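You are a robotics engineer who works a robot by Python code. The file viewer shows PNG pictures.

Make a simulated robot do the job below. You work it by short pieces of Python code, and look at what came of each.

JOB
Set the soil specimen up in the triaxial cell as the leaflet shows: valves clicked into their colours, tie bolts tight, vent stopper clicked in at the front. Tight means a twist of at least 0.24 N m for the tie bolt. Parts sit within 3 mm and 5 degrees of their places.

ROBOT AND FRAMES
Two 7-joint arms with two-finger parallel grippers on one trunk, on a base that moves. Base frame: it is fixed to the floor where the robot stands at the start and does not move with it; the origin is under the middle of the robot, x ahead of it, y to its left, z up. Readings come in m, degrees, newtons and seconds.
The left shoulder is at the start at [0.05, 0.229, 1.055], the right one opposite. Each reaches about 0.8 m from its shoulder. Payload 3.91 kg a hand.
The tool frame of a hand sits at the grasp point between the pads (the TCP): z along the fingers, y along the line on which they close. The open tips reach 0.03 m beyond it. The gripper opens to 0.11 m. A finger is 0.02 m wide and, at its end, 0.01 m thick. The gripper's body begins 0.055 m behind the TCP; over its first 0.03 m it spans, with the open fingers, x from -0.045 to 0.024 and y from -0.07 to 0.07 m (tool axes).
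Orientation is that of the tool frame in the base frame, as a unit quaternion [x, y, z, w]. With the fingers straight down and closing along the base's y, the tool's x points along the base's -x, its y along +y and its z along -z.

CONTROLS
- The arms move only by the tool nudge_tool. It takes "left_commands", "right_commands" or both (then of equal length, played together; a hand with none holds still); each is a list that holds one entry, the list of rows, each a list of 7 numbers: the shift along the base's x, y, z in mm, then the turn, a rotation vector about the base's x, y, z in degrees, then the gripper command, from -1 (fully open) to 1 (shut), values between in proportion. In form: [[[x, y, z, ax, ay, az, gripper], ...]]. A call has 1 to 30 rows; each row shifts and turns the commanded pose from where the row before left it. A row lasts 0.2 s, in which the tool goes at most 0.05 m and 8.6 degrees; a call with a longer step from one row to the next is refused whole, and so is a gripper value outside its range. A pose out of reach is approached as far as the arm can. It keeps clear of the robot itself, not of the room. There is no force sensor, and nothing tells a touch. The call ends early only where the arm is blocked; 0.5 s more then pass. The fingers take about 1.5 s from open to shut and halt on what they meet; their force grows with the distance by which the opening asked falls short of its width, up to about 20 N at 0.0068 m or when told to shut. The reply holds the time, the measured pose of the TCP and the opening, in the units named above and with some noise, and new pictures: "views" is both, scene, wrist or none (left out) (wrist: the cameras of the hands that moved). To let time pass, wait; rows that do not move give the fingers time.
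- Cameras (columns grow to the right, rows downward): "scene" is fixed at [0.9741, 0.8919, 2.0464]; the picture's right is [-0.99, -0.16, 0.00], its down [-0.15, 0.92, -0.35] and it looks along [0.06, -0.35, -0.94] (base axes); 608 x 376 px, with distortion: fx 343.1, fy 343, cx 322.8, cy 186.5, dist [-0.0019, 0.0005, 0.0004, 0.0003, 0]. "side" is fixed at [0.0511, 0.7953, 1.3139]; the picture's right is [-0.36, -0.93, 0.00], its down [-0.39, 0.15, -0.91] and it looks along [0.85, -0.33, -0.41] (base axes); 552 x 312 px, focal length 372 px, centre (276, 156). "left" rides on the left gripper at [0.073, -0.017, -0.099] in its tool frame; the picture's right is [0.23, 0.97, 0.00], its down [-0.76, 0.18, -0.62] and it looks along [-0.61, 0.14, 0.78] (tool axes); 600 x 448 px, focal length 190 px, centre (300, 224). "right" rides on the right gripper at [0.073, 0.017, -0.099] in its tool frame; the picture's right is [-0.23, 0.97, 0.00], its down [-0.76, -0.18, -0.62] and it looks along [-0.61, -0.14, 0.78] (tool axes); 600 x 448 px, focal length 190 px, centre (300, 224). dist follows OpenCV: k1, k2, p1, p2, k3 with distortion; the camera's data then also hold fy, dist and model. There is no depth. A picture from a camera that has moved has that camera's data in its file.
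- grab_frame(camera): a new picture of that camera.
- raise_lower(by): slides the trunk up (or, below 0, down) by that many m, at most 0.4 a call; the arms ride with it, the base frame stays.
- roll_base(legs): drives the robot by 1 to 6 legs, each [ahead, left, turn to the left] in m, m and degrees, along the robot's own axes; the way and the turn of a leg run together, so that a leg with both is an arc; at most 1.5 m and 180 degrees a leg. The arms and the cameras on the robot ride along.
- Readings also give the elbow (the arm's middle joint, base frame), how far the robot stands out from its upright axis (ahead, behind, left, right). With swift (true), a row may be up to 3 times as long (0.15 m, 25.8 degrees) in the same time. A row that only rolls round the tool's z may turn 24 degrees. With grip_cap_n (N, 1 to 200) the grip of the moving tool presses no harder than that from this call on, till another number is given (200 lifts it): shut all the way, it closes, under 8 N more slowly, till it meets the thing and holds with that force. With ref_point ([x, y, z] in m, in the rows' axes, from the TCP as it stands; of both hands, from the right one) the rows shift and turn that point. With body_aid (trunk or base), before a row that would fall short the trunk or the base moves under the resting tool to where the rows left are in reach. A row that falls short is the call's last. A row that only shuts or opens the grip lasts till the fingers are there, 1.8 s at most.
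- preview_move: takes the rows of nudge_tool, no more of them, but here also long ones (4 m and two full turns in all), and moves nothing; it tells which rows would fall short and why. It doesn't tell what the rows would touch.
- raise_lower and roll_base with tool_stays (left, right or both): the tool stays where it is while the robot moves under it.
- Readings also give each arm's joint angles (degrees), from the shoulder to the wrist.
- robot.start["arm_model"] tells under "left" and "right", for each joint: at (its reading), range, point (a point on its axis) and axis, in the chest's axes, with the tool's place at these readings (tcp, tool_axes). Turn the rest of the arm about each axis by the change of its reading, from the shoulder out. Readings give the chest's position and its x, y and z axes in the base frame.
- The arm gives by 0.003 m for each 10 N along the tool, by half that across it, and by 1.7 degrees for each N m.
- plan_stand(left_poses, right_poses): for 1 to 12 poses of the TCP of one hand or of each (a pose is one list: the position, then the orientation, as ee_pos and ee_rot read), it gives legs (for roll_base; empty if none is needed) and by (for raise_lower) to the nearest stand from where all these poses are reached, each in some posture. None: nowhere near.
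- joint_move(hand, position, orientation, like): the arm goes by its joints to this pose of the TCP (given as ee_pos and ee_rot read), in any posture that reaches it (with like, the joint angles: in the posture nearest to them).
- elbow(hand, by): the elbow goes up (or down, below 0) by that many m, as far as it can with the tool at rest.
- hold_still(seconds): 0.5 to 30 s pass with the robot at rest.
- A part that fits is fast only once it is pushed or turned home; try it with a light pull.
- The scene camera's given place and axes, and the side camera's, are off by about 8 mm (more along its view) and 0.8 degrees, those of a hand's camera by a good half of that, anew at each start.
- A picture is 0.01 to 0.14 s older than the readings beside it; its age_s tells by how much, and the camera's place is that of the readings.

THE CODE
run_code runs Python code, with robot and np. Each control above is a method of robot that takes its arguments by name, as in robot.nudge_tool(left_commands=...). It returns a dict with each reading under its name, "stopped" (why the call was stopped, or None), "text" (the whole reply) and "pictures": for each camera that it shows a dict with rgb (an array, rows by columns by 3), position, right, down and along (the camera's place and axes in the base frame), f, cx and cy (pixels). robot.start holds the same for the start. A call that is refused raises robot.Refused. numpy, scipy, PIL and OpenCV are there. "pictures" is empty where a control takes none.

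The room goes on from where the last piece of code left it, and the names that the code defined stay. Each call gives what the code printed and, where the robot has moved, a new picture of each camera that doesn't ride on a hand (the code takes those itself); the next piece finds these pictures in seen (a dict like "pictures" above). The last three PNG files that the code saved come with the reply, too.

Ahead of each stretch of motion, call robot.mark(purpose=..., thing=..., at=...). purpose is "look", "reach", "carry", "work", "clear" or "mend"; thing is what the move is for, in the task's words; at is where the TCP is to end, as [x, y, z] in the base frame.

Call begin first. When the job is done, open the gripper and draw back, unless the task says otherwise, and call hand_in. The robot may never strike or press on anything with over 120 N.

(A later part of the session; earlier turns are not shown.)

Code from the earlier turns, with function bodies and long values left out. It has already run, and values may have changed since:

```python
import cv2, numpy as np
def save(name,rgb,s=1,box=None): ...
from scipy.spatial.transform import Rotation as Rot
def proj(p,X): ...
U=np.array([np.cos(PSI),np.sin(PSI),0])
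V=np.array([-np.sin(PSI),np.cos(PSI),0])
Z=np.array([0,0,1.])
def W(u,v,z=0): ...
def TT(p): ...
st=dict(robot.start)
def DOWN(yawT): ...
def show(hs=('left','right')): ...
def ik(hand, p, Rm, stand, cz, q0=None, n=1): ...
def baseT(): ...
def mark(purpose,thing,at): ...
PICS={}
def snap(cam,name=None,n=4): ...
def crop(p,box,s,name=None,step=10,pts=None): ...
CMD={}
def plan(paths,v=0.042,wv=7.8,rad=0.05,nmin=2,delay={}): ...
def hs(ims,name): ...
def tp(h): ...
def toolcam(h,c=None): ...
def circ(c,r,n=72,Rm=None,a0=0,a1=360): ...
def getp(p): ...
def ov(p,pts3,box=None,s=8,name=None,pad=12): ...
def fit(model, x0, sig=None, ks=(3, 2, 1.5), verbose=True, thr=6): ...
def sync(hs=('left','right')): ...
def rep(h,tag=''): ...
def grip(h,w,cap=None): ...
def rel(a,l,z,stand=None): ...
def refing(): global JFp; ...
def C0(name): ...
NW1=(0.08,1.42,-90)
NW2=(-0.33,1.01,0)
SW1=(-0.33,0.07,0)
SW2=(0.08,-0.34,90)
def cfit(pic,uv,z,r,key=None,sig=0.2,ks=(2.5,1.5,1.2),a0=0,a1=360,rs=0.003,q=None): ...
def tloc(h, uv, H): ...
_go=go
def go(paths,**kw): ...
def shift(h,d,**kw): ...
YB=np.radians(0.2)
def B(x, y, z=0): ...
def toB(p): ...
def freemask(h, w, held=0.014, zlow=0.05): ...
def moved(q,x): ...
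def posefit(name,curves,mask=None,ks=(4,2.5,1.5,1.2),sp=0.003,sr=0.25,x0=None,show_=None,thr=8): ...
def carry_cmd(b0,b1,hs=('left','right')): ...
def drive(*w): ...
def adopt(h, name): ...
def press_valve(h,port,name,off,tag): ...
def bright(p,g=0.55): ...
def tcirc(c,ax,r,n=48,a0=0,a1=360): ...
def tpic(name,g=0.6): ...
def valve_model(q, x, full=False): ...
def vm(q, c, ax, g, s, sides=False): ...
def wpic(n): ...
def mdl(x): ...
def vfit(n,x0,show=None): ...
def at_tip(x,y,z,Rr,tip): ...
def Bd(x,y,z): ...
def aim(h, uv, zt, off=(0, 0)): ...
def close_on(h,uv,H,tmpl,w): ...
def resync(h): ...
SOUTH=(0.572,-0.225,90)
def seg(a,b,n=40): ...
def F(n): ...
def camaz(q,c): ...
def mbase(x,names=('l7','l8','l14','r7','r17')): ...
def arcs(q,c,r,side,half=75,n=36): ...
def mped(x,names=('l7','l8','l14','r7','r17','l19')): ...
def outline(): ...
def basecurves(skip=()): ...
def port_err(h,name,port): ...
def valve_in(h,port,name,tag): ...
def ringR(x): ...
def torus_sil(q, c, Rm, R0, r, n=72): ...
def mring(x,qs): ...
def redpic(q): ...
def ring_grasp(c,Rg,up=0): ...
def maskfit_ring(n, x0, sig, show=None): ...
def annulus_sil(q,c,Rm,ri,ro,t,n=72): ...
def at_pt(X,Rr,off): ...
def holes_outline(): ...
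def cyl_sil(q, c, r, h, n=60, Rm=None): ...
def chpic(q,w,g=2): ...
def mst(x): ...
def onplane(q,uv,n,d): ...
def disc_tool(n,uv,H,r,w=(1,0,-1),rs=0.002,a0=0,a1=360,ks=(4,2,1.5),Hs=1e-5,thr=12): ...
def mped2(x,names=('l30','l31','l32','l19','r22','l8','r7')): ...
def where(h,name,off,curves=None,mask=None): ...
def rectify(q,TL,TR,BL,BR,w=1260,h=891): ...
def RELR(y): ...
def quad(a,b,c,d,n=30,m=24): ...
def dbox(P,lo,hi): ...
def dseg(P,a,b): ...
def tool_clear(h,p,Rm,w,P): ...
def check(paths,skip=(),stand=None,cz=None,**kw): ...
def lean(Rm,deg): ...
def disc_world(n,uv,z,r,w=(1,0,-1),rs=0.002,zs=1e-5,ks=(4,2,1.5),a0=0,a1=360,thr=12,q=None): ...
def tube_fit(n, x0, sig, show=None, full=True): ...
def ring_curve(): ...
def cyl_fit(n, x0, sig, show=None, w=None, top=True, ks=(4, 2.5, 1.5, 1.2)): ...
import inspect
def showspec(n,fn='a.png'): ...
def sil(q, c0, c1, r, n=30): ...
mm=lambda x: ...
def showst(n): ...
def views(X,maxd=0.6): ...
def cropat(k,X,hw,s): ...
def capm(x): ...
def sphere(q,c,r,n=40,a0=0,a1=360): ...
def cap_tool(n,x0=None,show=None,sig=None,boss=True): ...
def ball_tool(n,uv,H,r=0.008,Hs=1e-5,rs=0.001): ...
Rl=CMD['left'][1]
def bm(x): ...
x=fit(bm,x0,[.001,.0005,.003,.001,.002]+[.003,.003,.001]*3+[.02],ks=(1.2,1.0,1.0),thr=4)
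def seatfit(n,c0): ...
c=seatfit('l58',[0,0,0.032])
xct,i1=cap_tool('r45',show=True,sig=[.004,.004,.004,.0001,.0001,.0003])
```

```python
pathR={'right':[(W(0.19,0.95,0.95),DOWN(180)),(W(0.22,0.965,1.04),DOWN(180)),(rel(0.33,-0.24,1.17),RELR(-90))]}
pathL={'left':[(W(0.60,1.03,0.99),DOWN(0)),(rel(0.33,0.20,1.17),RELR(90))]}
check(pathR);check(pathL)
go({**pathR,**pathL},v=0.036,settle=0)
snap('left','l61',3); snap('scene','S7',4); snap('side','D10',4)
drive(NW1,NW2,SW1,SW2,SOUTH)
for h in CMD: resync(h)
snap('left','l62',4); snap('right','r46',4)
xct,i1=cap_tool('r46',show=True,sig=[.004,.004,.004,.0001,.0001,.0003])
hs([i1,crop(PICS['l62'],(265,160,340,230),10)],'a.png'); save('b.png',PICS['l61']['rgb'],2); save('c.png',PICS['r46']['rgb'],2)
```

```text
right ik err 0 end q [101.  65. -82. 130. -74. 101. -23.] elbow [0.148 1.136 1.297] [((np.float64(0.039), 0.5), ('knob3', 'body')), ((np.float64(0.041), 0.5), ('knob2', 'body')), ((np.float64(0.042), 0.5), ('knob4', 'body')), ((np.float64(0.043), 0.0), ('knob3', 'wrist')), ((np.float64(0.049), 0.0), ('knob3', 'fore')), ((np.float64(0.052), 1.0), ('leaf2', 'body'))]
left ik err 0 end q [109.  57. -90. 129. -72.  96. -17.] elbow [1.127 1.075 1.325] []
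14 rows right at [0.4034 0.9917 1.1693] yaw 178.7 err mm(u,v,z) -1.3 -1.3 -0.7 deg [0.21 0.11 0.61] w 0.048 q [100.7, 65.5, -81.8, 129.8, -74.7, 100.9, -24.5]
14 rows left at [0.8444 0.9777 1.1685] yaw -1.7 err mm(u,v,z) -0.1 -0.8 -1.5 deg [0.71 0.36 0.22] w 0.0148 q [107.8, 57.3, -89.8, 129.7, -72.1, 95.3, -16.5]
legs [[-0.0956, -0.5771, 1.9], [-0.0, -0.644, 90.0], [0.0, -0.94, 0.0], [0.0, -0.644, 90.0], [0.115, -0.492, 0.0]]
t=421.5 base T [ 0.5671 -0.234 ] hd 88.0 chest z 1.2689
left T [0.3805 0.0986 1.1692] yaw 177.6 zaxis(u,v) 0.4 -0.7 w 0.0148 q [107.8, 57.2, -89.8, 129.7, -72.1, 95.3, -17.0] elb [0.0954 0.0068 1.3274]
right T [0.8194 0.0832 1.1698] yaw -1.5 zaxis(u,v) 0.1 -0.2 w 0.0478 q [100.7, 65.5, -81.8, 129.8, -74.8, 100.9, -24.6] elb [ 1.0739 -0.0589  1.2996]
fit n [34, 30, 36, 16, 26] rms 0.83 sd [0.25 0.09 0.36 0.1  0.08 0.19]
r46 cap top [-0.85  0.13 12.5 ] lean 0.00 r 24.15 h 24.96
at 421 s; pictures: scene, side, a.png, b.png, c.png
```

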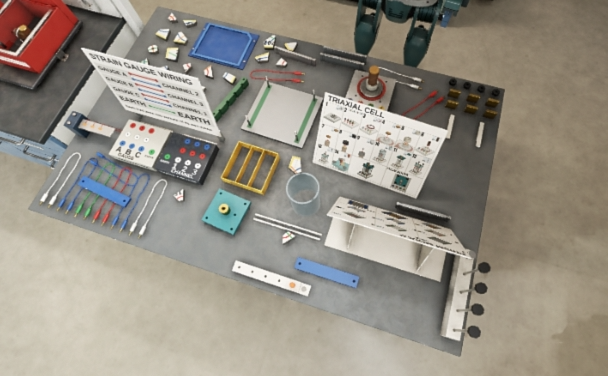

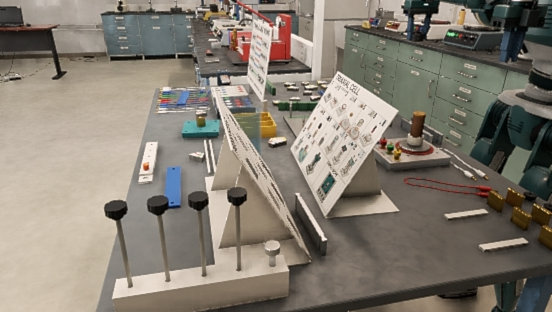

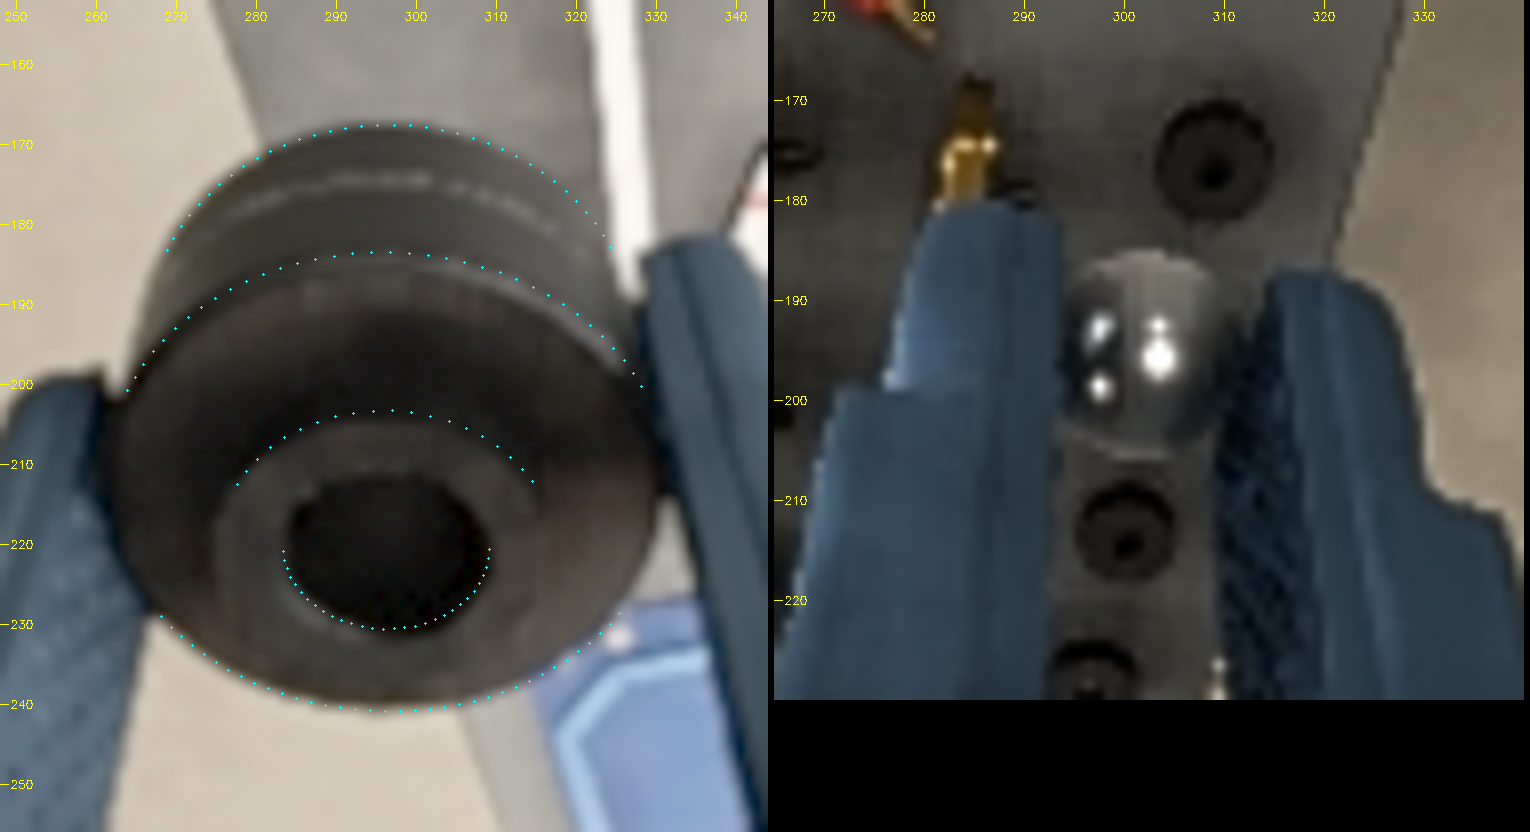

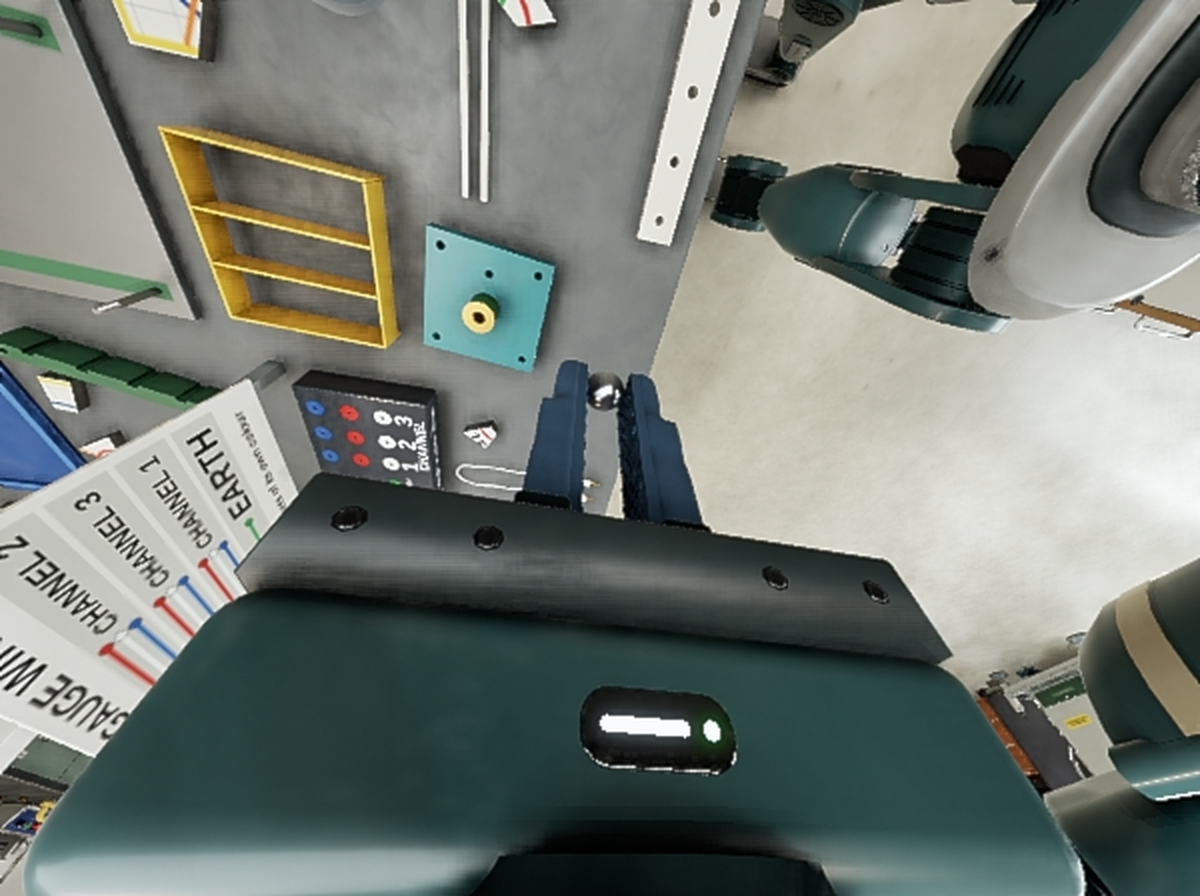

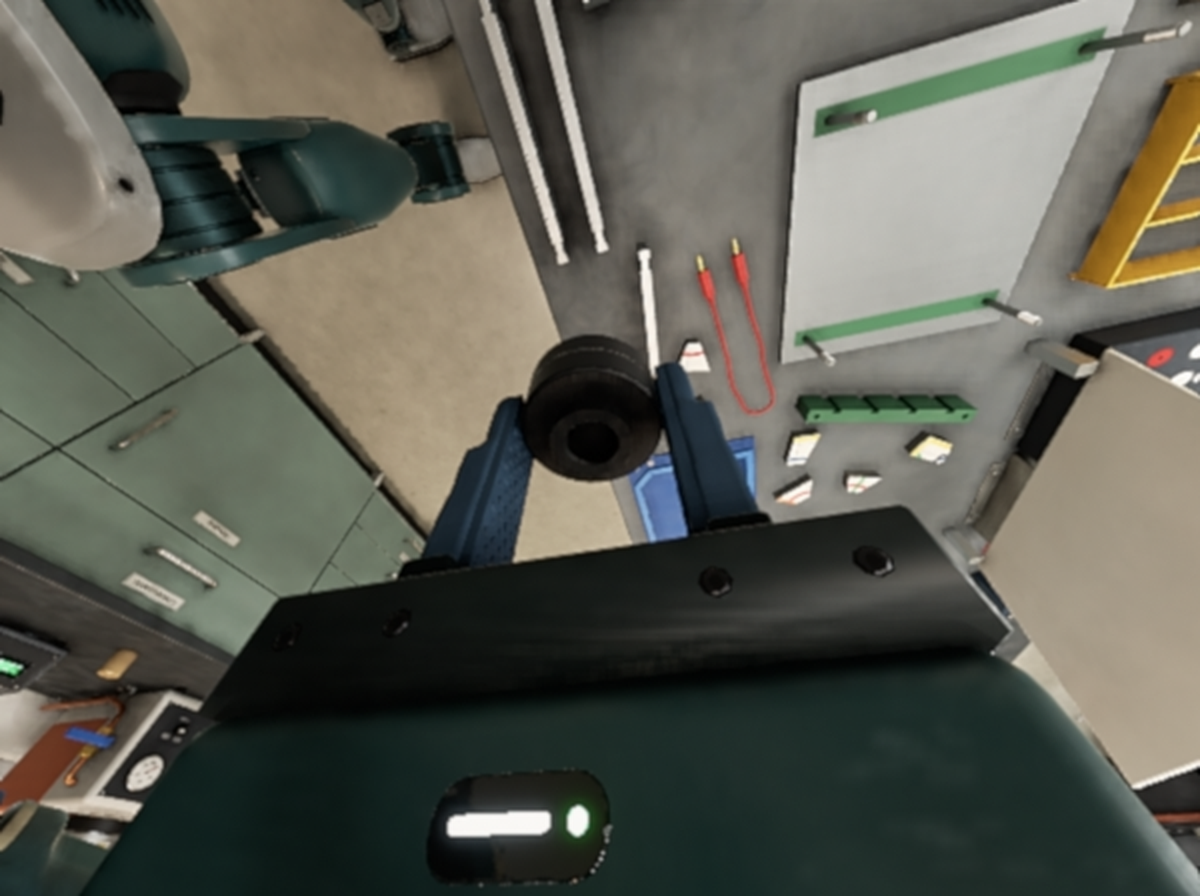

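```python
CB=np.array([-0.0006,-0.0001,0.0367]); Rr=DOWN(-15)
tgt=at_pt(B(0.2,0.7,118.4+10),Rr,CB)
path={'right':[(tgt+Z*0.04+U*0.005,Rr),(tgt,Rr)]}; check(path)
mark('carry','top cap',at_pt(B(0.2,0.7,108),Rr,CB))
go(path,v=0.036,rad=0.03)
mR=freemask('right',0.048,0.027,0.15)
X=where('right','r47',CB,mask=mR)
def showcap(n):
    q=F(n); pf,Rf=PICS[n]['ftcp']; az=camaz(q,B(0,0,100))
    P=[circ(B(0.1,0.8,118.3),0.0187,24,a0=az-80,a1=az+80),pf+Rf.apply(tcirc(CB,[0,0,1],0.0241,24,13-70,13+70))]+[s for s in sil(q,B(0.2,0.5,50),B(0.2,0.5,110),0.0187,10)]
    hs([crop(bright(q,0.6),(255,100,340,215),7),ov(bright(q,0.6),P,(255,100,340,215),7)],'a.png')
showcap('r47'); save('b.png',PICS['r47']['rgb'],2)
```

```text
right ik err 829.1 end q [  13.  -23.  -90.   34. -164.   12.    4.] elbow [ 0.66  -0.125  0.998] []
{'right hand out of reach, approached as far as the arm can': "row 16 (row 16: the arm would meet the robot's body; short by 0.009 m and 0.0 degrees)"}
{'right hand out of reach, approached as far as the arm can': "row 1 (row 1: the arm would meet the robot's body; short by 0.03 m and 0.0 degrees)"}
45 rows right at [0.394  0.0842 0.8419] yaw -6.7 err mm(u,v,z) 763.0 3.1 640.1 deg [ 0.92 -0.66  8.29] w 0.0478 q [61.2, -21.7, -107.5, 61.1, -112.2, 73.2, 5.1]
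numpy/_core/fromnumeric.py:3860: RuntimeWarning: Mean of empty slice.
  return _methods._mean(a, axis=axis, dtype=dtype,
numpy/_core/_methods.py:144: RuntimeWarning: invalid value encountered in scalar divide
  ret = ret.dtype.type(ret / rcount)
r47 TCP in base frame [762.69   1.4  805.22] tilt(u,v) 0.59 0.97 yaw -6.72 | read [762.4   4.6 799.9] n 0 med px nan
  part at [763.66   1.84 768.53] chest [0.0016, -0.002, 1.0]
at 425 s; pictures: scene, side, a.png, b.png
```

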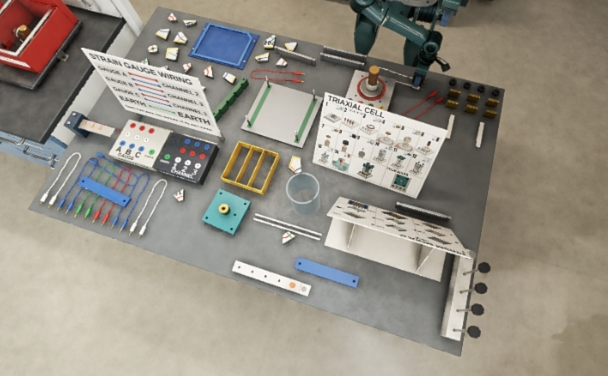

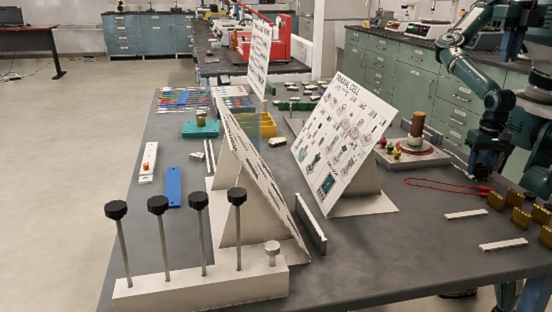

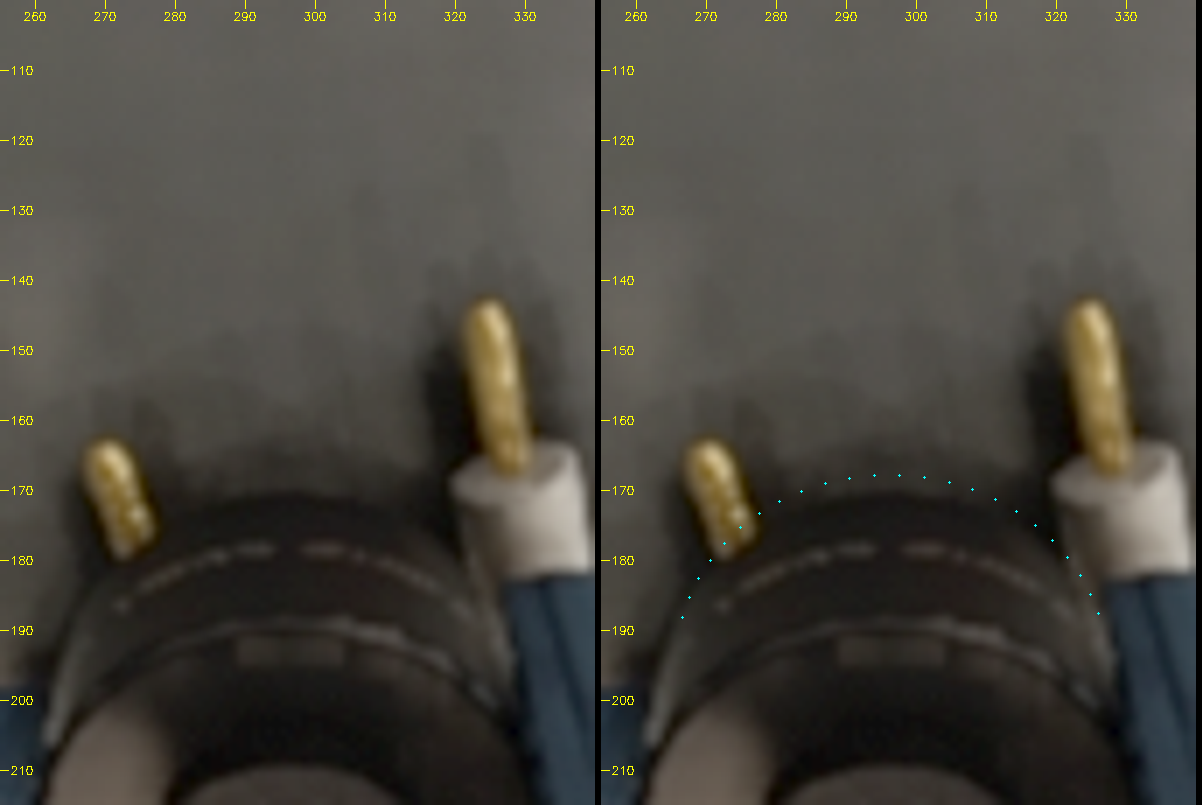

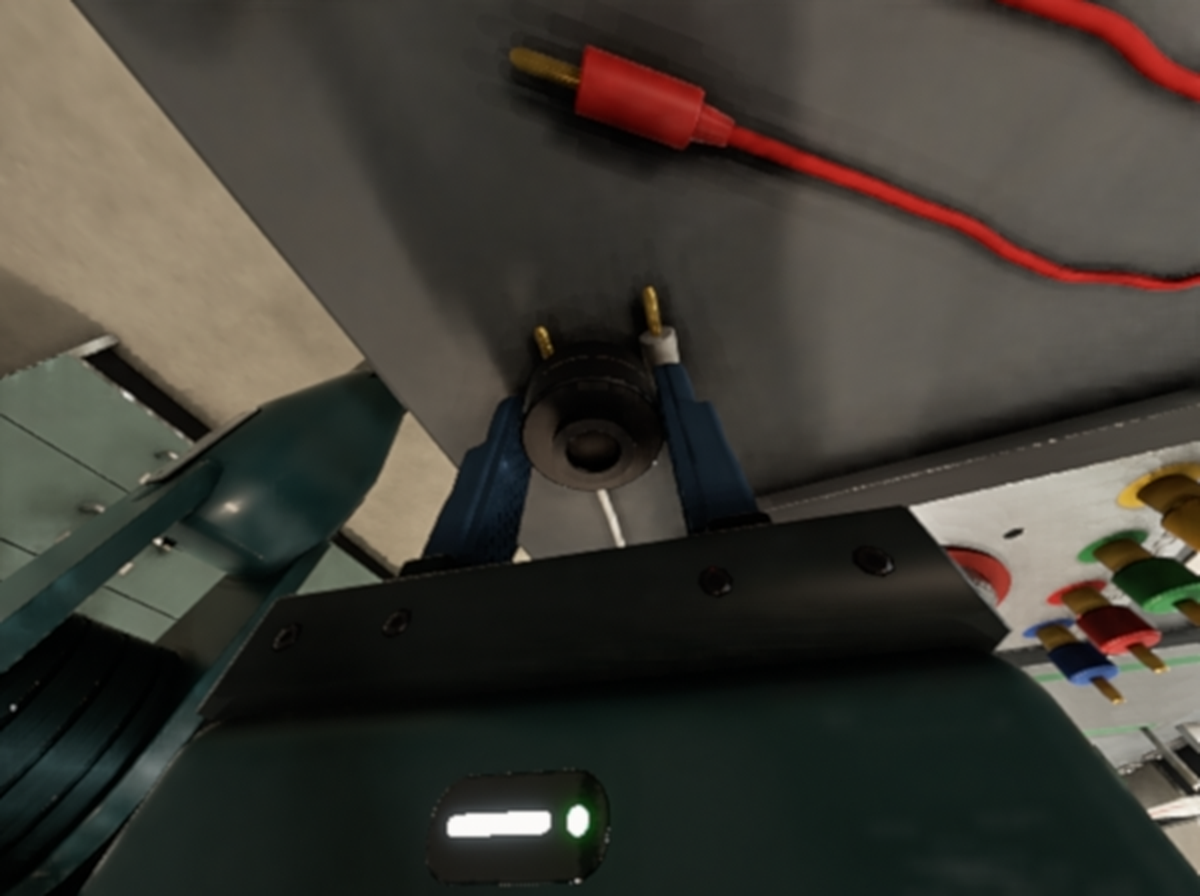

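```python
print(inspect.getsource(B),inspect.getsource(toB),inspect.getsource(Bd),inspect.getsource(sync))
CAPB=np.array([-0.0006,-0.0001,0.0367])
CB=PICS['l51']['ftcp'][0]-Bd(-0.3,1.37,164.21); print(TT(CB))
print(toB(PICS['r40']['ftcp'][0]).round(2),'should be [0.79 0.31 105.34]')
show(); print(st['chest axes'])
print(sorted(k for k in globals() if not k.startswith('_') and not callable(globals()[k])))
snap('scene','S8',4); snap('side','D11',4); snap('left','l63',4)
hs([crop(PICS[n],(340,40,490,140),5) for n in('S7','S8')],'a.png'); hs([crop(PICS[n],(370,80,552,230),4) for n in('D10','D11')],'b.png'); save('c.png',PICS['l63']['rgb'],2)
```

```text
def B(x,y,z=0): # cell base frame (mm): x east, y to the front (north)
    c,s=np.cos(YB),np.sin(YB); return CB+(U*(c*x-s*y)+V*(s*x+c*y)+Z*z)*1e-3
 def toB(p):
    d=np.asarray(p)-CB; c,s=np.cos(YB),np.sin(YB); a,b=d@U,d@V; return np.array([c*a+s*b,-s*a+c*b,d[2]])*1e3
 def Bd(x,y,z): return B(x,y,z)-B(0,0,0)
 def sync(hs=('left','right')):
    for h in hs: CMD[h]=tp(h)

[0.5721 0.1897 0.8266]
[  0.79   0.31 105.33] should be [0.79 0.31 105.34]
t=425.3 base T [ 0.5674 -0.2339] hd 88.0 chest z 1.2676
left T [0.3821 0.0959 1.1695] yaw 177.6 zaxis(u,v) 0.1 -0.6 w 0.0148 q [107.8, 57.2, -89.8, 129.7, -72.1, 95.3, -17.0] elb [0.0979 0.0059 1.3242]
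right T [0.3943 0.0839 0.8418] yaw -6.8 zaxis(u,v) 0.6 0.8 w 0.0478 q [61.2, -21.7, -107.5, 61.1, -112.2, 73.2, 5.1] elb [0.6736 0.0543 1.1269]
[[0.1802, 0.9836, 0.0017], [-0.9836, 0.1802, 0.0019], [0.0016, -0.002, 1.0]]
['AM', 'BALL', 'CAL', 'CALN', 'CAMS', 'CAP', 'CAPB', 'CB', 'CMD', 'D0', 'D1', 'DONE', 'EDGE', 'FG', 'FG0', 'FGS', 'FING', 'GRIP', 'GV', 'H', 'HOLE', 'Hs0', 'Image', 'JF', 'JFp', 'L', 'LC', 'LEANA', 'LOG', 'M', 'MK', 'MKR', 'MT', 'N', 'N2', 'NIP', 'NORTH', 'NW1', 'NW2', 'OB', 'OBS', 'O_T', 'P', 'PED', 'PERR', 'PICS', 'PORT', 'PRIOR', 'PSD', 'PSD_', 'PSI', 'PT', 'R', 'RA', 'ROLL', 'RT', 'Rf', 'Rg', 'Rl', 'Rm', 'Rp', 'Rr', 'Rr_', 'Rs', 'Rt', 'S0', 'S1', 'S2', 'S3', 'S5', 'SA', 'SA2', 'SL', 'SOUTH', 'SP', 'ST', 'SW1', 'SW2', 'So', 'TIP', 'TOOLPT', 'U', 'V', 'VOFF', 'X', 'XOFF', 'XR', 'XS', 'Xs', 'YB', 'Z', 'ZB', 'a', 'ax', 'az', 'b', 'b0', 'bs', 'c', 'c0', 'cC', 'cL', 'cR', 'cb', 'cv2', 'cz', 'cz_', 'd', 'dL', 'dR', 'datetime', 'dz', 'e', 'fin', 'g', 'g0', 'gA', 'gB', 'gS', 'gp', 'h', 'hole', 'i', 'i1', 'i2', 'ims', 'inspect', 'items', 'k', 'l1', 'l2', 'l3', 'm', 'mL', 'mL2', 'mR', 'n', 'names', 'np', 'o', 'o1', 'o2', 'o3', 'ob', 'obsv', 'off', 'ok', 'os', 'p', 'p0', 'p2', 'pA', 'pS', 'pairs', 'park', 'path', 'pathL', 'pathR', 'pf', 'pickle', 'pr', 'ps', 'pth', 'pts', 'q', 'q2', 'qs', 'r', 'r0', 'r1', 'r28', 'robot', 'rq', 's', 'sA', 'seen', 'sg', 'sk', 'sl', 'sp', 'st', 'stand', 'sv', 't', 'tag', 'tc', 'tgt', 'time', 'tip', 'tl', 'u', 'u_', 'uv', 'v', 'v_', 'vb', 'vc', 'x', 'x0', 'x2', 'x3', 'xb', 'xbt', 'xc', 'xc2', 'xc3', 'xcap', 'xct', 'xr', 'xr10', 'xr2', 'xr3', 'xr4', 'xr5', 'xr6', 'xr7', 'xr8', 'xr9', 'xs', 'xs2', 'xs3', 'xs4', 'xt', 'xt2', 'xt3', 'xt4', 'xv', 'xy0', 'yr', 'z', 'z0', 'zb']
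at 425 s; pictures: a.png, b.png, c.png
```

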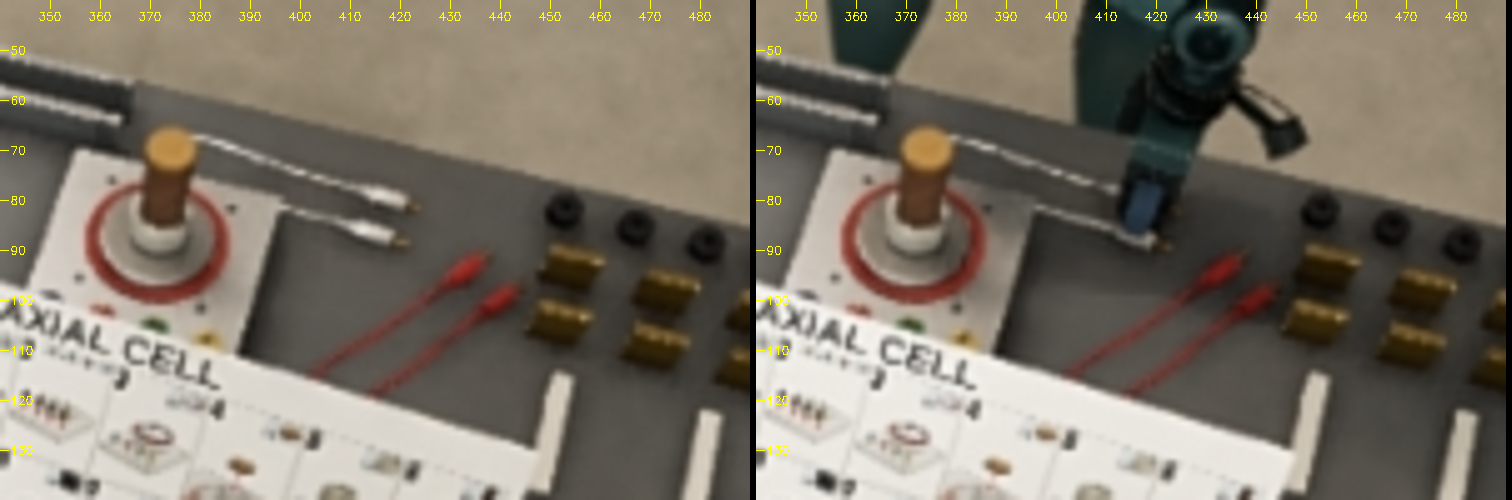

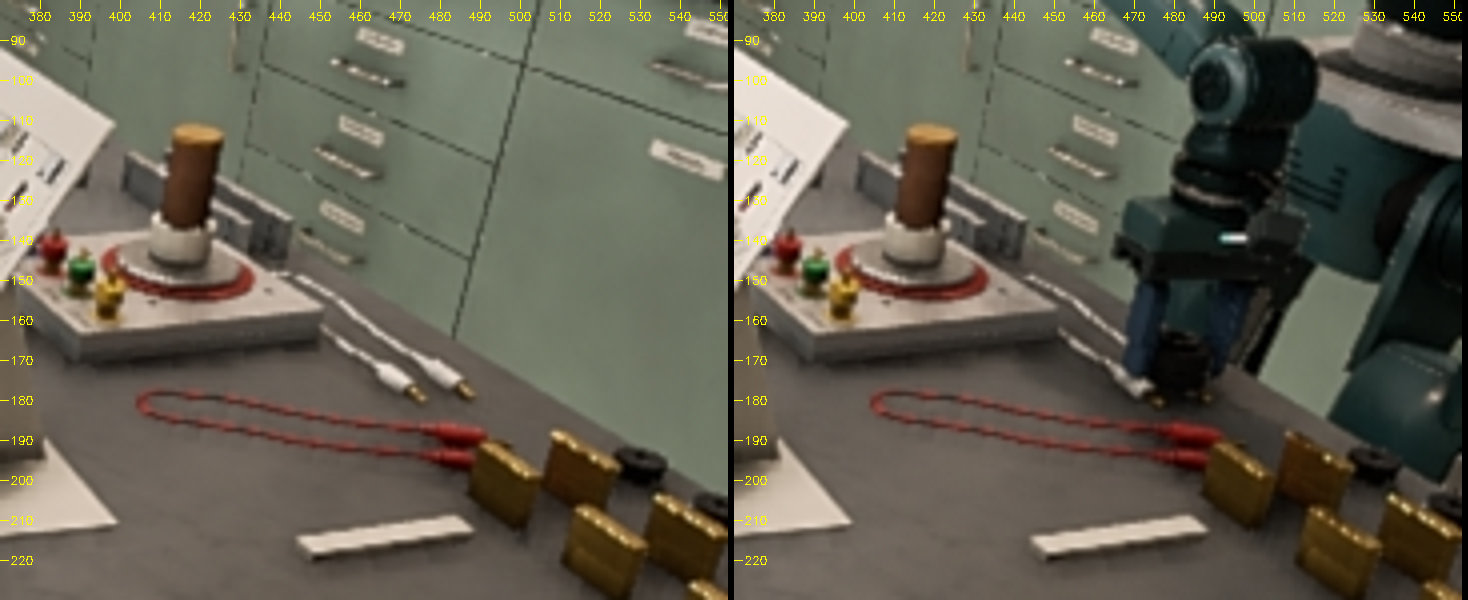

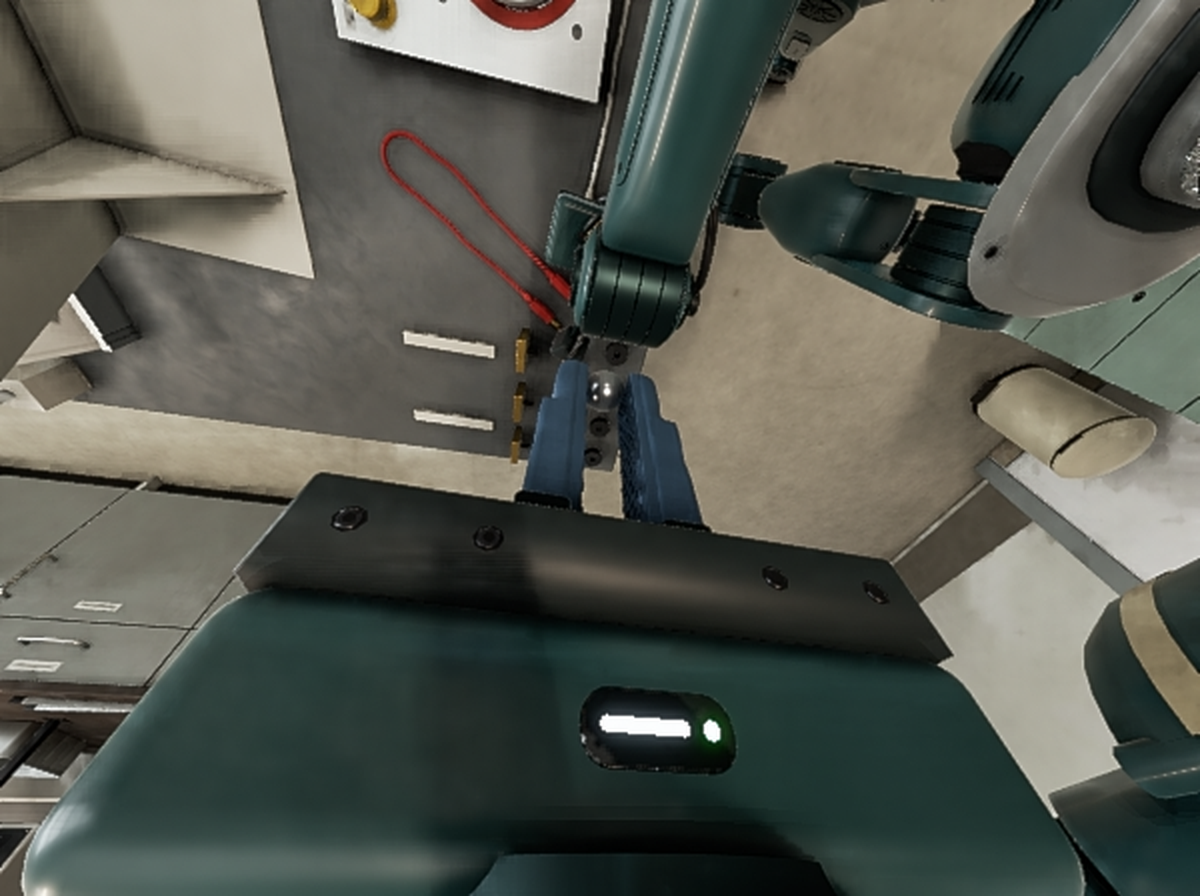

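```python
def _mk(cb,yb,U_=U.copy(),V_=V.copy(),Z_=Z.copy()):
    c,s=np.cos(yb),np.sin(yb); cb=cb.copy()
    def B(x,y,z=0): return cb+(U_*(c*x-s*y)+V_*(s*x+c*y)+Z_*z)*1e-3
    def toB(p):
        d=np.asarray(p)-cb; a,b=d@U_,d@V_; return np.array([c*a+s*b,-s*a+c*b,d[2]])*1e3
    return B,toB
B,toB=_mk(CB,YB)
_KEEP={k:np.array(globals()[k]).copy() for k in('U','V','Z','O_T','PSD','CB','YB')}
def go(paths,**kw):
    for k,v_ in _KEEP.items(): assert np.allclose(globals()[k],v_),k+' was overwritten'
    kw.setdefault('resync',False); stand=baseT(); cz_=st['chest position'][2]
    for h,wps in paths.items():
        assert np.linalg.norm(CMD[h][0]-tp(h)[0])<0.025,'commanded pose is stale'
        Rr_=CMD[h][1]; q_=st[h+'_joint angles']
        for w_ in wps:
            if len(w_)>1 and w_[1] is not None: Rr_=w_[1]
            assert w_[0][2]>0.815,'target too low'
            q_,e_,_,_=ik(h,np.asarray(w_[0],float),Rr_,stand,cz_,q_); assert e_<15,('target out of reach',h,TT(w_[0]),e_)
    if not kw.get('pv'):
        rows,_=plan(paths,**{k:v_ for k,v_ in kw.items() if k in('v','wv','rad','nmin','delay')})
        if len(next(iter(rows.values())))>4:
            r_=robot.preview_move(**{h+'_commands':[rs[:30]] for h,rs in rows.items()}); assert 'every row is in reach' in r_['text'],r_['text']
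    return _go(paths,**kw)
resync('right'); CMD['right']=(CMD['right'][0],DOWN(-7))
mark('mend','top cap',W(0.41,0.084,0.87))
shift('right',Z*0.04+U*0.015,v=0.015); show(('right',)); print(st['chest axes'][2])
snap('right','r48',5); snap('scene','S9',4)
xct,i1=cap_tool('r48',x0=[0,0,0.007,0,0.0241,0.0249],show=True,sig=[.004,.004,.004,.1,.0001,.0002])
hs([i1,crop(PICS['r48'],(200,60,400,260),4)],'a.png')
```

```text
5 rows right at [0.4048 0.0839 0.8744] yaw -6.1 err mm(u,v,z) -4.2 -0.3 -7.5 deg [-0.21  0.07  0.89] w 0.0477 q [65.3, -17.3, -104.8, 70.4, -110.1, 76.1, 7.2]
t=426.6 base T [ 0.5674 -0.2339] hd 88.0 chest z 1.2695
right T [0.4051 0.0836 0.8728] yaw -6.1 zaxis(u,v) -0.1 -0.3 w 0.0477 q [65.3, -17.3, -104.8, 70.4, -110.1, 76.1, 7.2] elb [0.6987 0.0718 1.1427]
[0.0, 0.0, 1.0]
fit n [36, 24, 36, 19, 26] rms 0.79 sd [0.21 0.07 0.29 2.94 0.08 0.18]
r48 cap top [-1.48  0.07  7.28] lean 1.54 r 24.12 h 24.99
at 427 s; pictures: scene, side, a.png
```

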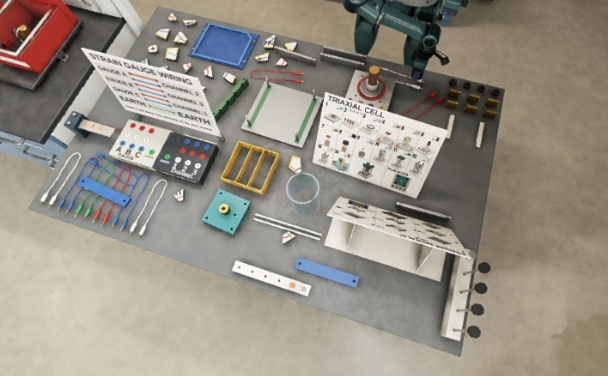

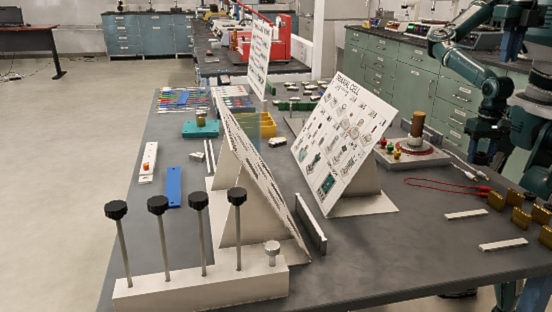

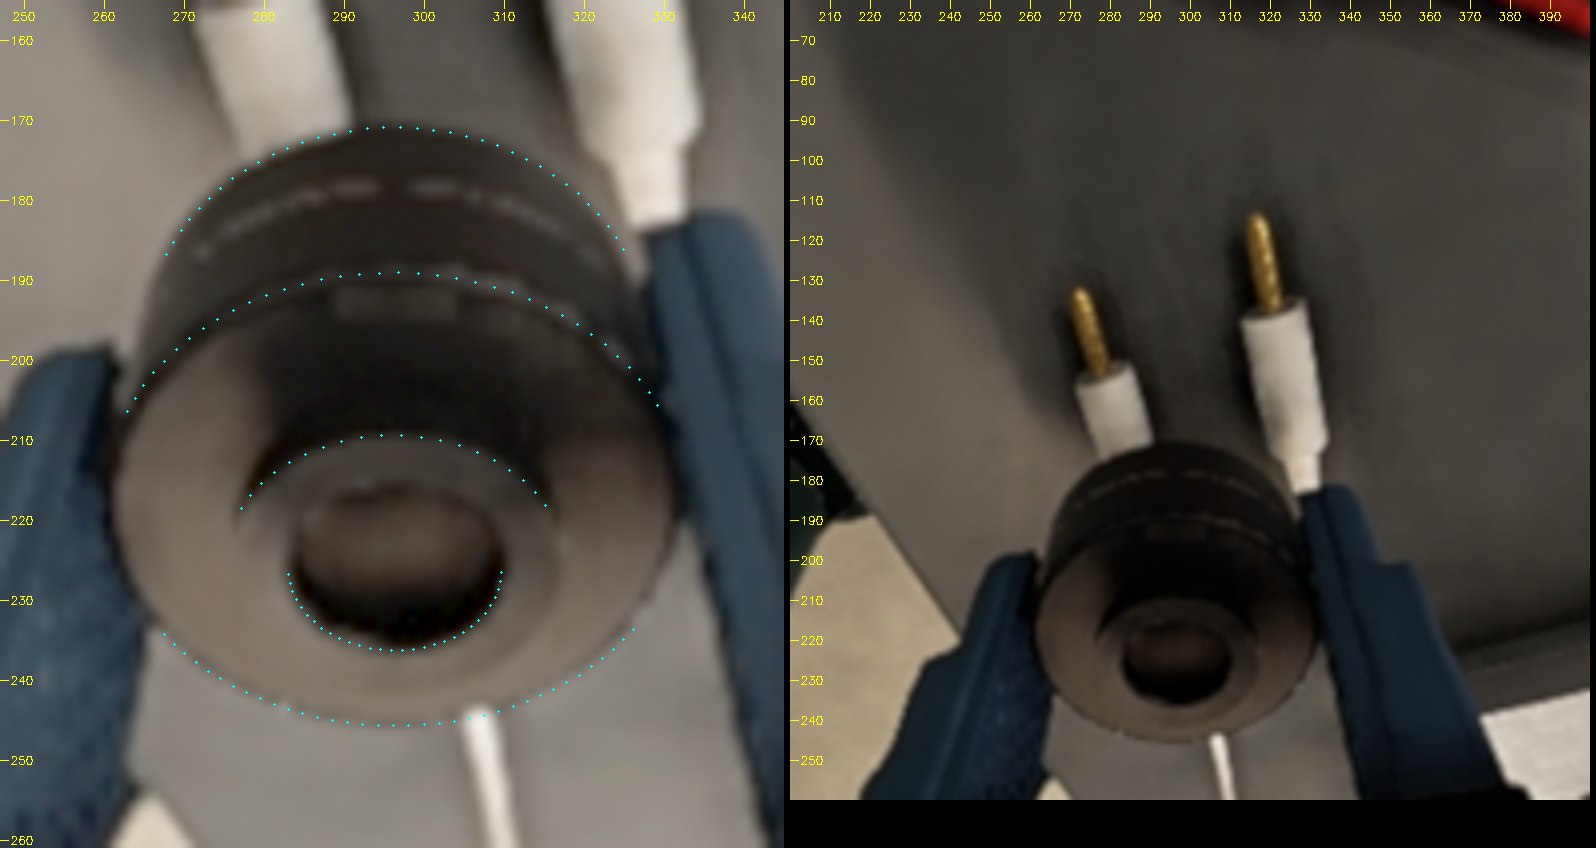

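```python
for n in('r44','r45','r46','r47','r48'):
    xx=cap_tool(n,x0=[0,0,0.012 if n<'r47' else 0.007,0,0.0241,0.0249],sig=[.004,.004,.004,.1,.00003,.00003]); print('   bottom',((xx[:3]+Rot.from_rotvec([0,xx[3],0]).apply([0,0,xx[5]]))*1e3).round(2))
CMD['right']=(np.mean([tp('right')[0],W(0.4048,0.0839,0.8744)],0),DOWN(-7))
```

```text
fit n [33, 24, 36, 20, 30] rms 0.75 sd [0.11 0.06 0.17 2.66 0.03 0.03]
r44 cap top [-0.27 -0.1  11.26] lean 0.25 r 24.12 h 24.90
   bottom [-0.16 -0.1  36.15]
fit n [36, 26, 32, 20, 30] rms 0.85 sd [0.11 0.06 0.18 2.66 0.03 0.03]
r45 cap top [-0.37 -0.07 11.66] lean 0.04 r 24.13 h 24.90
   bottom [-0.35 -0.07 36.56]
fit n [34, 18, 36, 20, 30] rms 0.85 sd [0.12 0.06 0.17 3.13 0.03 0.03]
r46 cap top [-1.47  0.2  12.15] lean 2.95 r 24.10 h 24.91
   bottom [-0.19  0.2  37.02]
fit n [36, 29, 35, 20, 26] rms 0.91 sd [0.12 0.06 0.17 2.86 0.03 0.03]
r47 cap top [-0.6   0.33  6.24] lean 1.57 r 24.12 h 24.90
   bottom [ 0.09  0.33 31.12]
fit n [36, 24, 36, 19, 26] rms 0.79 sd [0.12 0.06 0.16 2.64 0.03 0.03]
r48 cap top [-1.39  0.09  7.16] lean 1.57 r 24.10 h 24.90
   bottom [-0.7   0.09 32.05]
at 427 s; pictures: none, as the robot has not moved
```

```python
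CAPB=np.array([-0.0005,0.0001,0.0319]); Rr=DOWN(-15)
tgt=at_pt(B(0.2,0.7,118.4+10),Rr,CAPB); print(TT(tgt))
assert np.linalg.norm(TT(tgt)-[0.572,0.19,0.987])<0.005
path={'right':[(W(0.515,0.085,0.945),DOWN(-10)),(W(0.565,0.115,1.025),Rr),(tgt+Z*0.035,Rr),(tgt,Rr)]}; check(path)
mark('carry','top cap',at_pt(B(0.2,0.7,108),Rr,CAPB))
go(path,v=0.03,rad=0.03)
X=where('right','r49',CAPB,mask=mR)
def showcap(n):
    q=F(n); pf,Rf=PICS[n]['ftcp']; az=camaz(q,B(0,0,100))
    P=[circ(B(0.1,0.8,118.3),0.0187,24,a0=az-80,a1=az+80),pf+Rf.apply(tcirc(CAPB,[0,0,1],0.0241,24,13-70,13+70))]+[s for s in sil(q,B(0.2,0.5,50),B(0.2,0.5,110),0.0187,10)]
    hs([crop(bright(q,0.6),(255,100,340,215),7),ov(bright(q,0.6),P,(255,100,340,215),7)],'a.png')
showcap('r49'); save('b.png',PICS['r49']['rgb'],2)
```

```text
[0.5718 0.1904 0.9869]
right ik err 0 end q [  80.   13.  -94.   92. -100.   84.    3.] elbow [0.858 0.108 1.213] []
13 rows right at [0.5714 0.1906 0.9849] yaw -14.2 err mm(u,v,z) -0.3 0.2 -2.0 deg [-0.37 -0.28  0.82] w 0.0477 q [79.8, 12.7, -94.4, 91.1, -99.9, 84.0, 1.3]
r49 TCP in base frame [ -0.73  -1.7  157.41] tilt(u,v) 0.35 -0.38 yaw -14.16 | read [ -0.6   4.  152.8] n 178 med px 0.12
  part at [ -0.03  -1.94 125.52] chest [0.0, 0.0001, 1.0]
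at 430 s; pictures: scene, side, a.png, b.png
```

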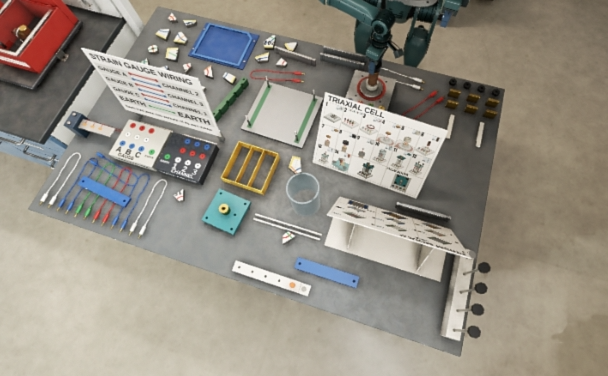

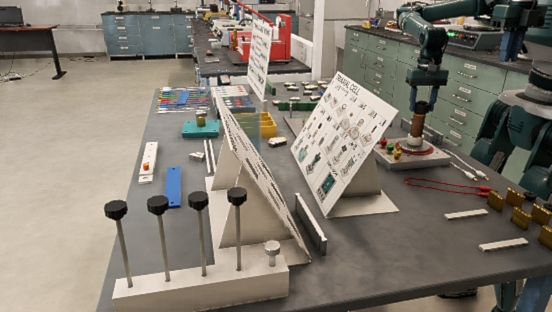

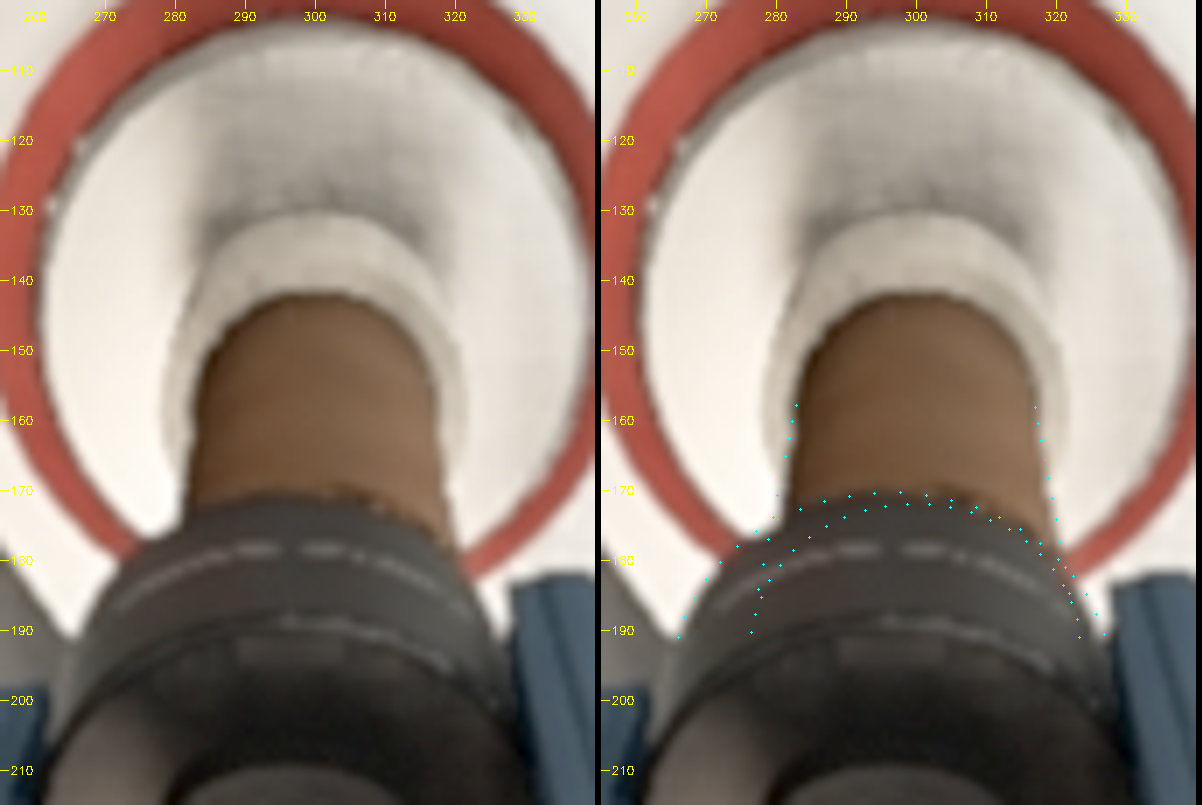

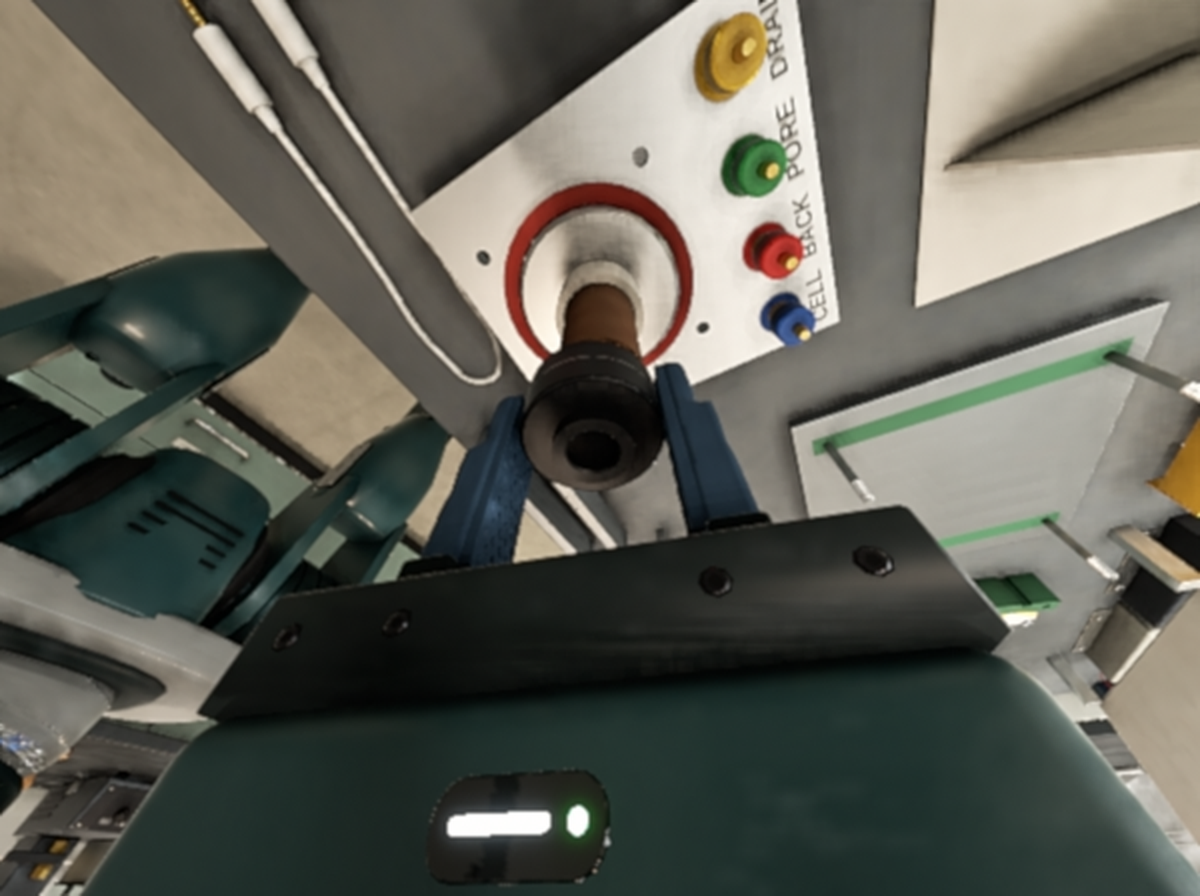

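```python
shift('right',Bd(0.15-X[0],0.6-X[1],120.5-X[2]),v=0.004)
X=where('right','r50',CAPB,mask=mR); showcap('r50')
```

```text
3 rows right at [0.5713 0.1917 0.9801] yaw -14.2 err mm(u,v,z) -0.6 -1.2 -1.8 deg [-0.28 -0.37  0.82] w 0.0477 q [79.4, 12.6, -94.6, 90.3, -100.3, 83.6, 0.8]
r50 TCP in base frame [ -0.26   0.3  152.51] tilt(u,v) 0.39 -0.25 yaw -14.22 | read [ -0.7   5.2 148.1] n 178 med px 0.11
  part at [  0.47   0.13 120.62] chest [0.0, 0.0, 1.0]
at 431 s; pictures: scene, side, a.png
```

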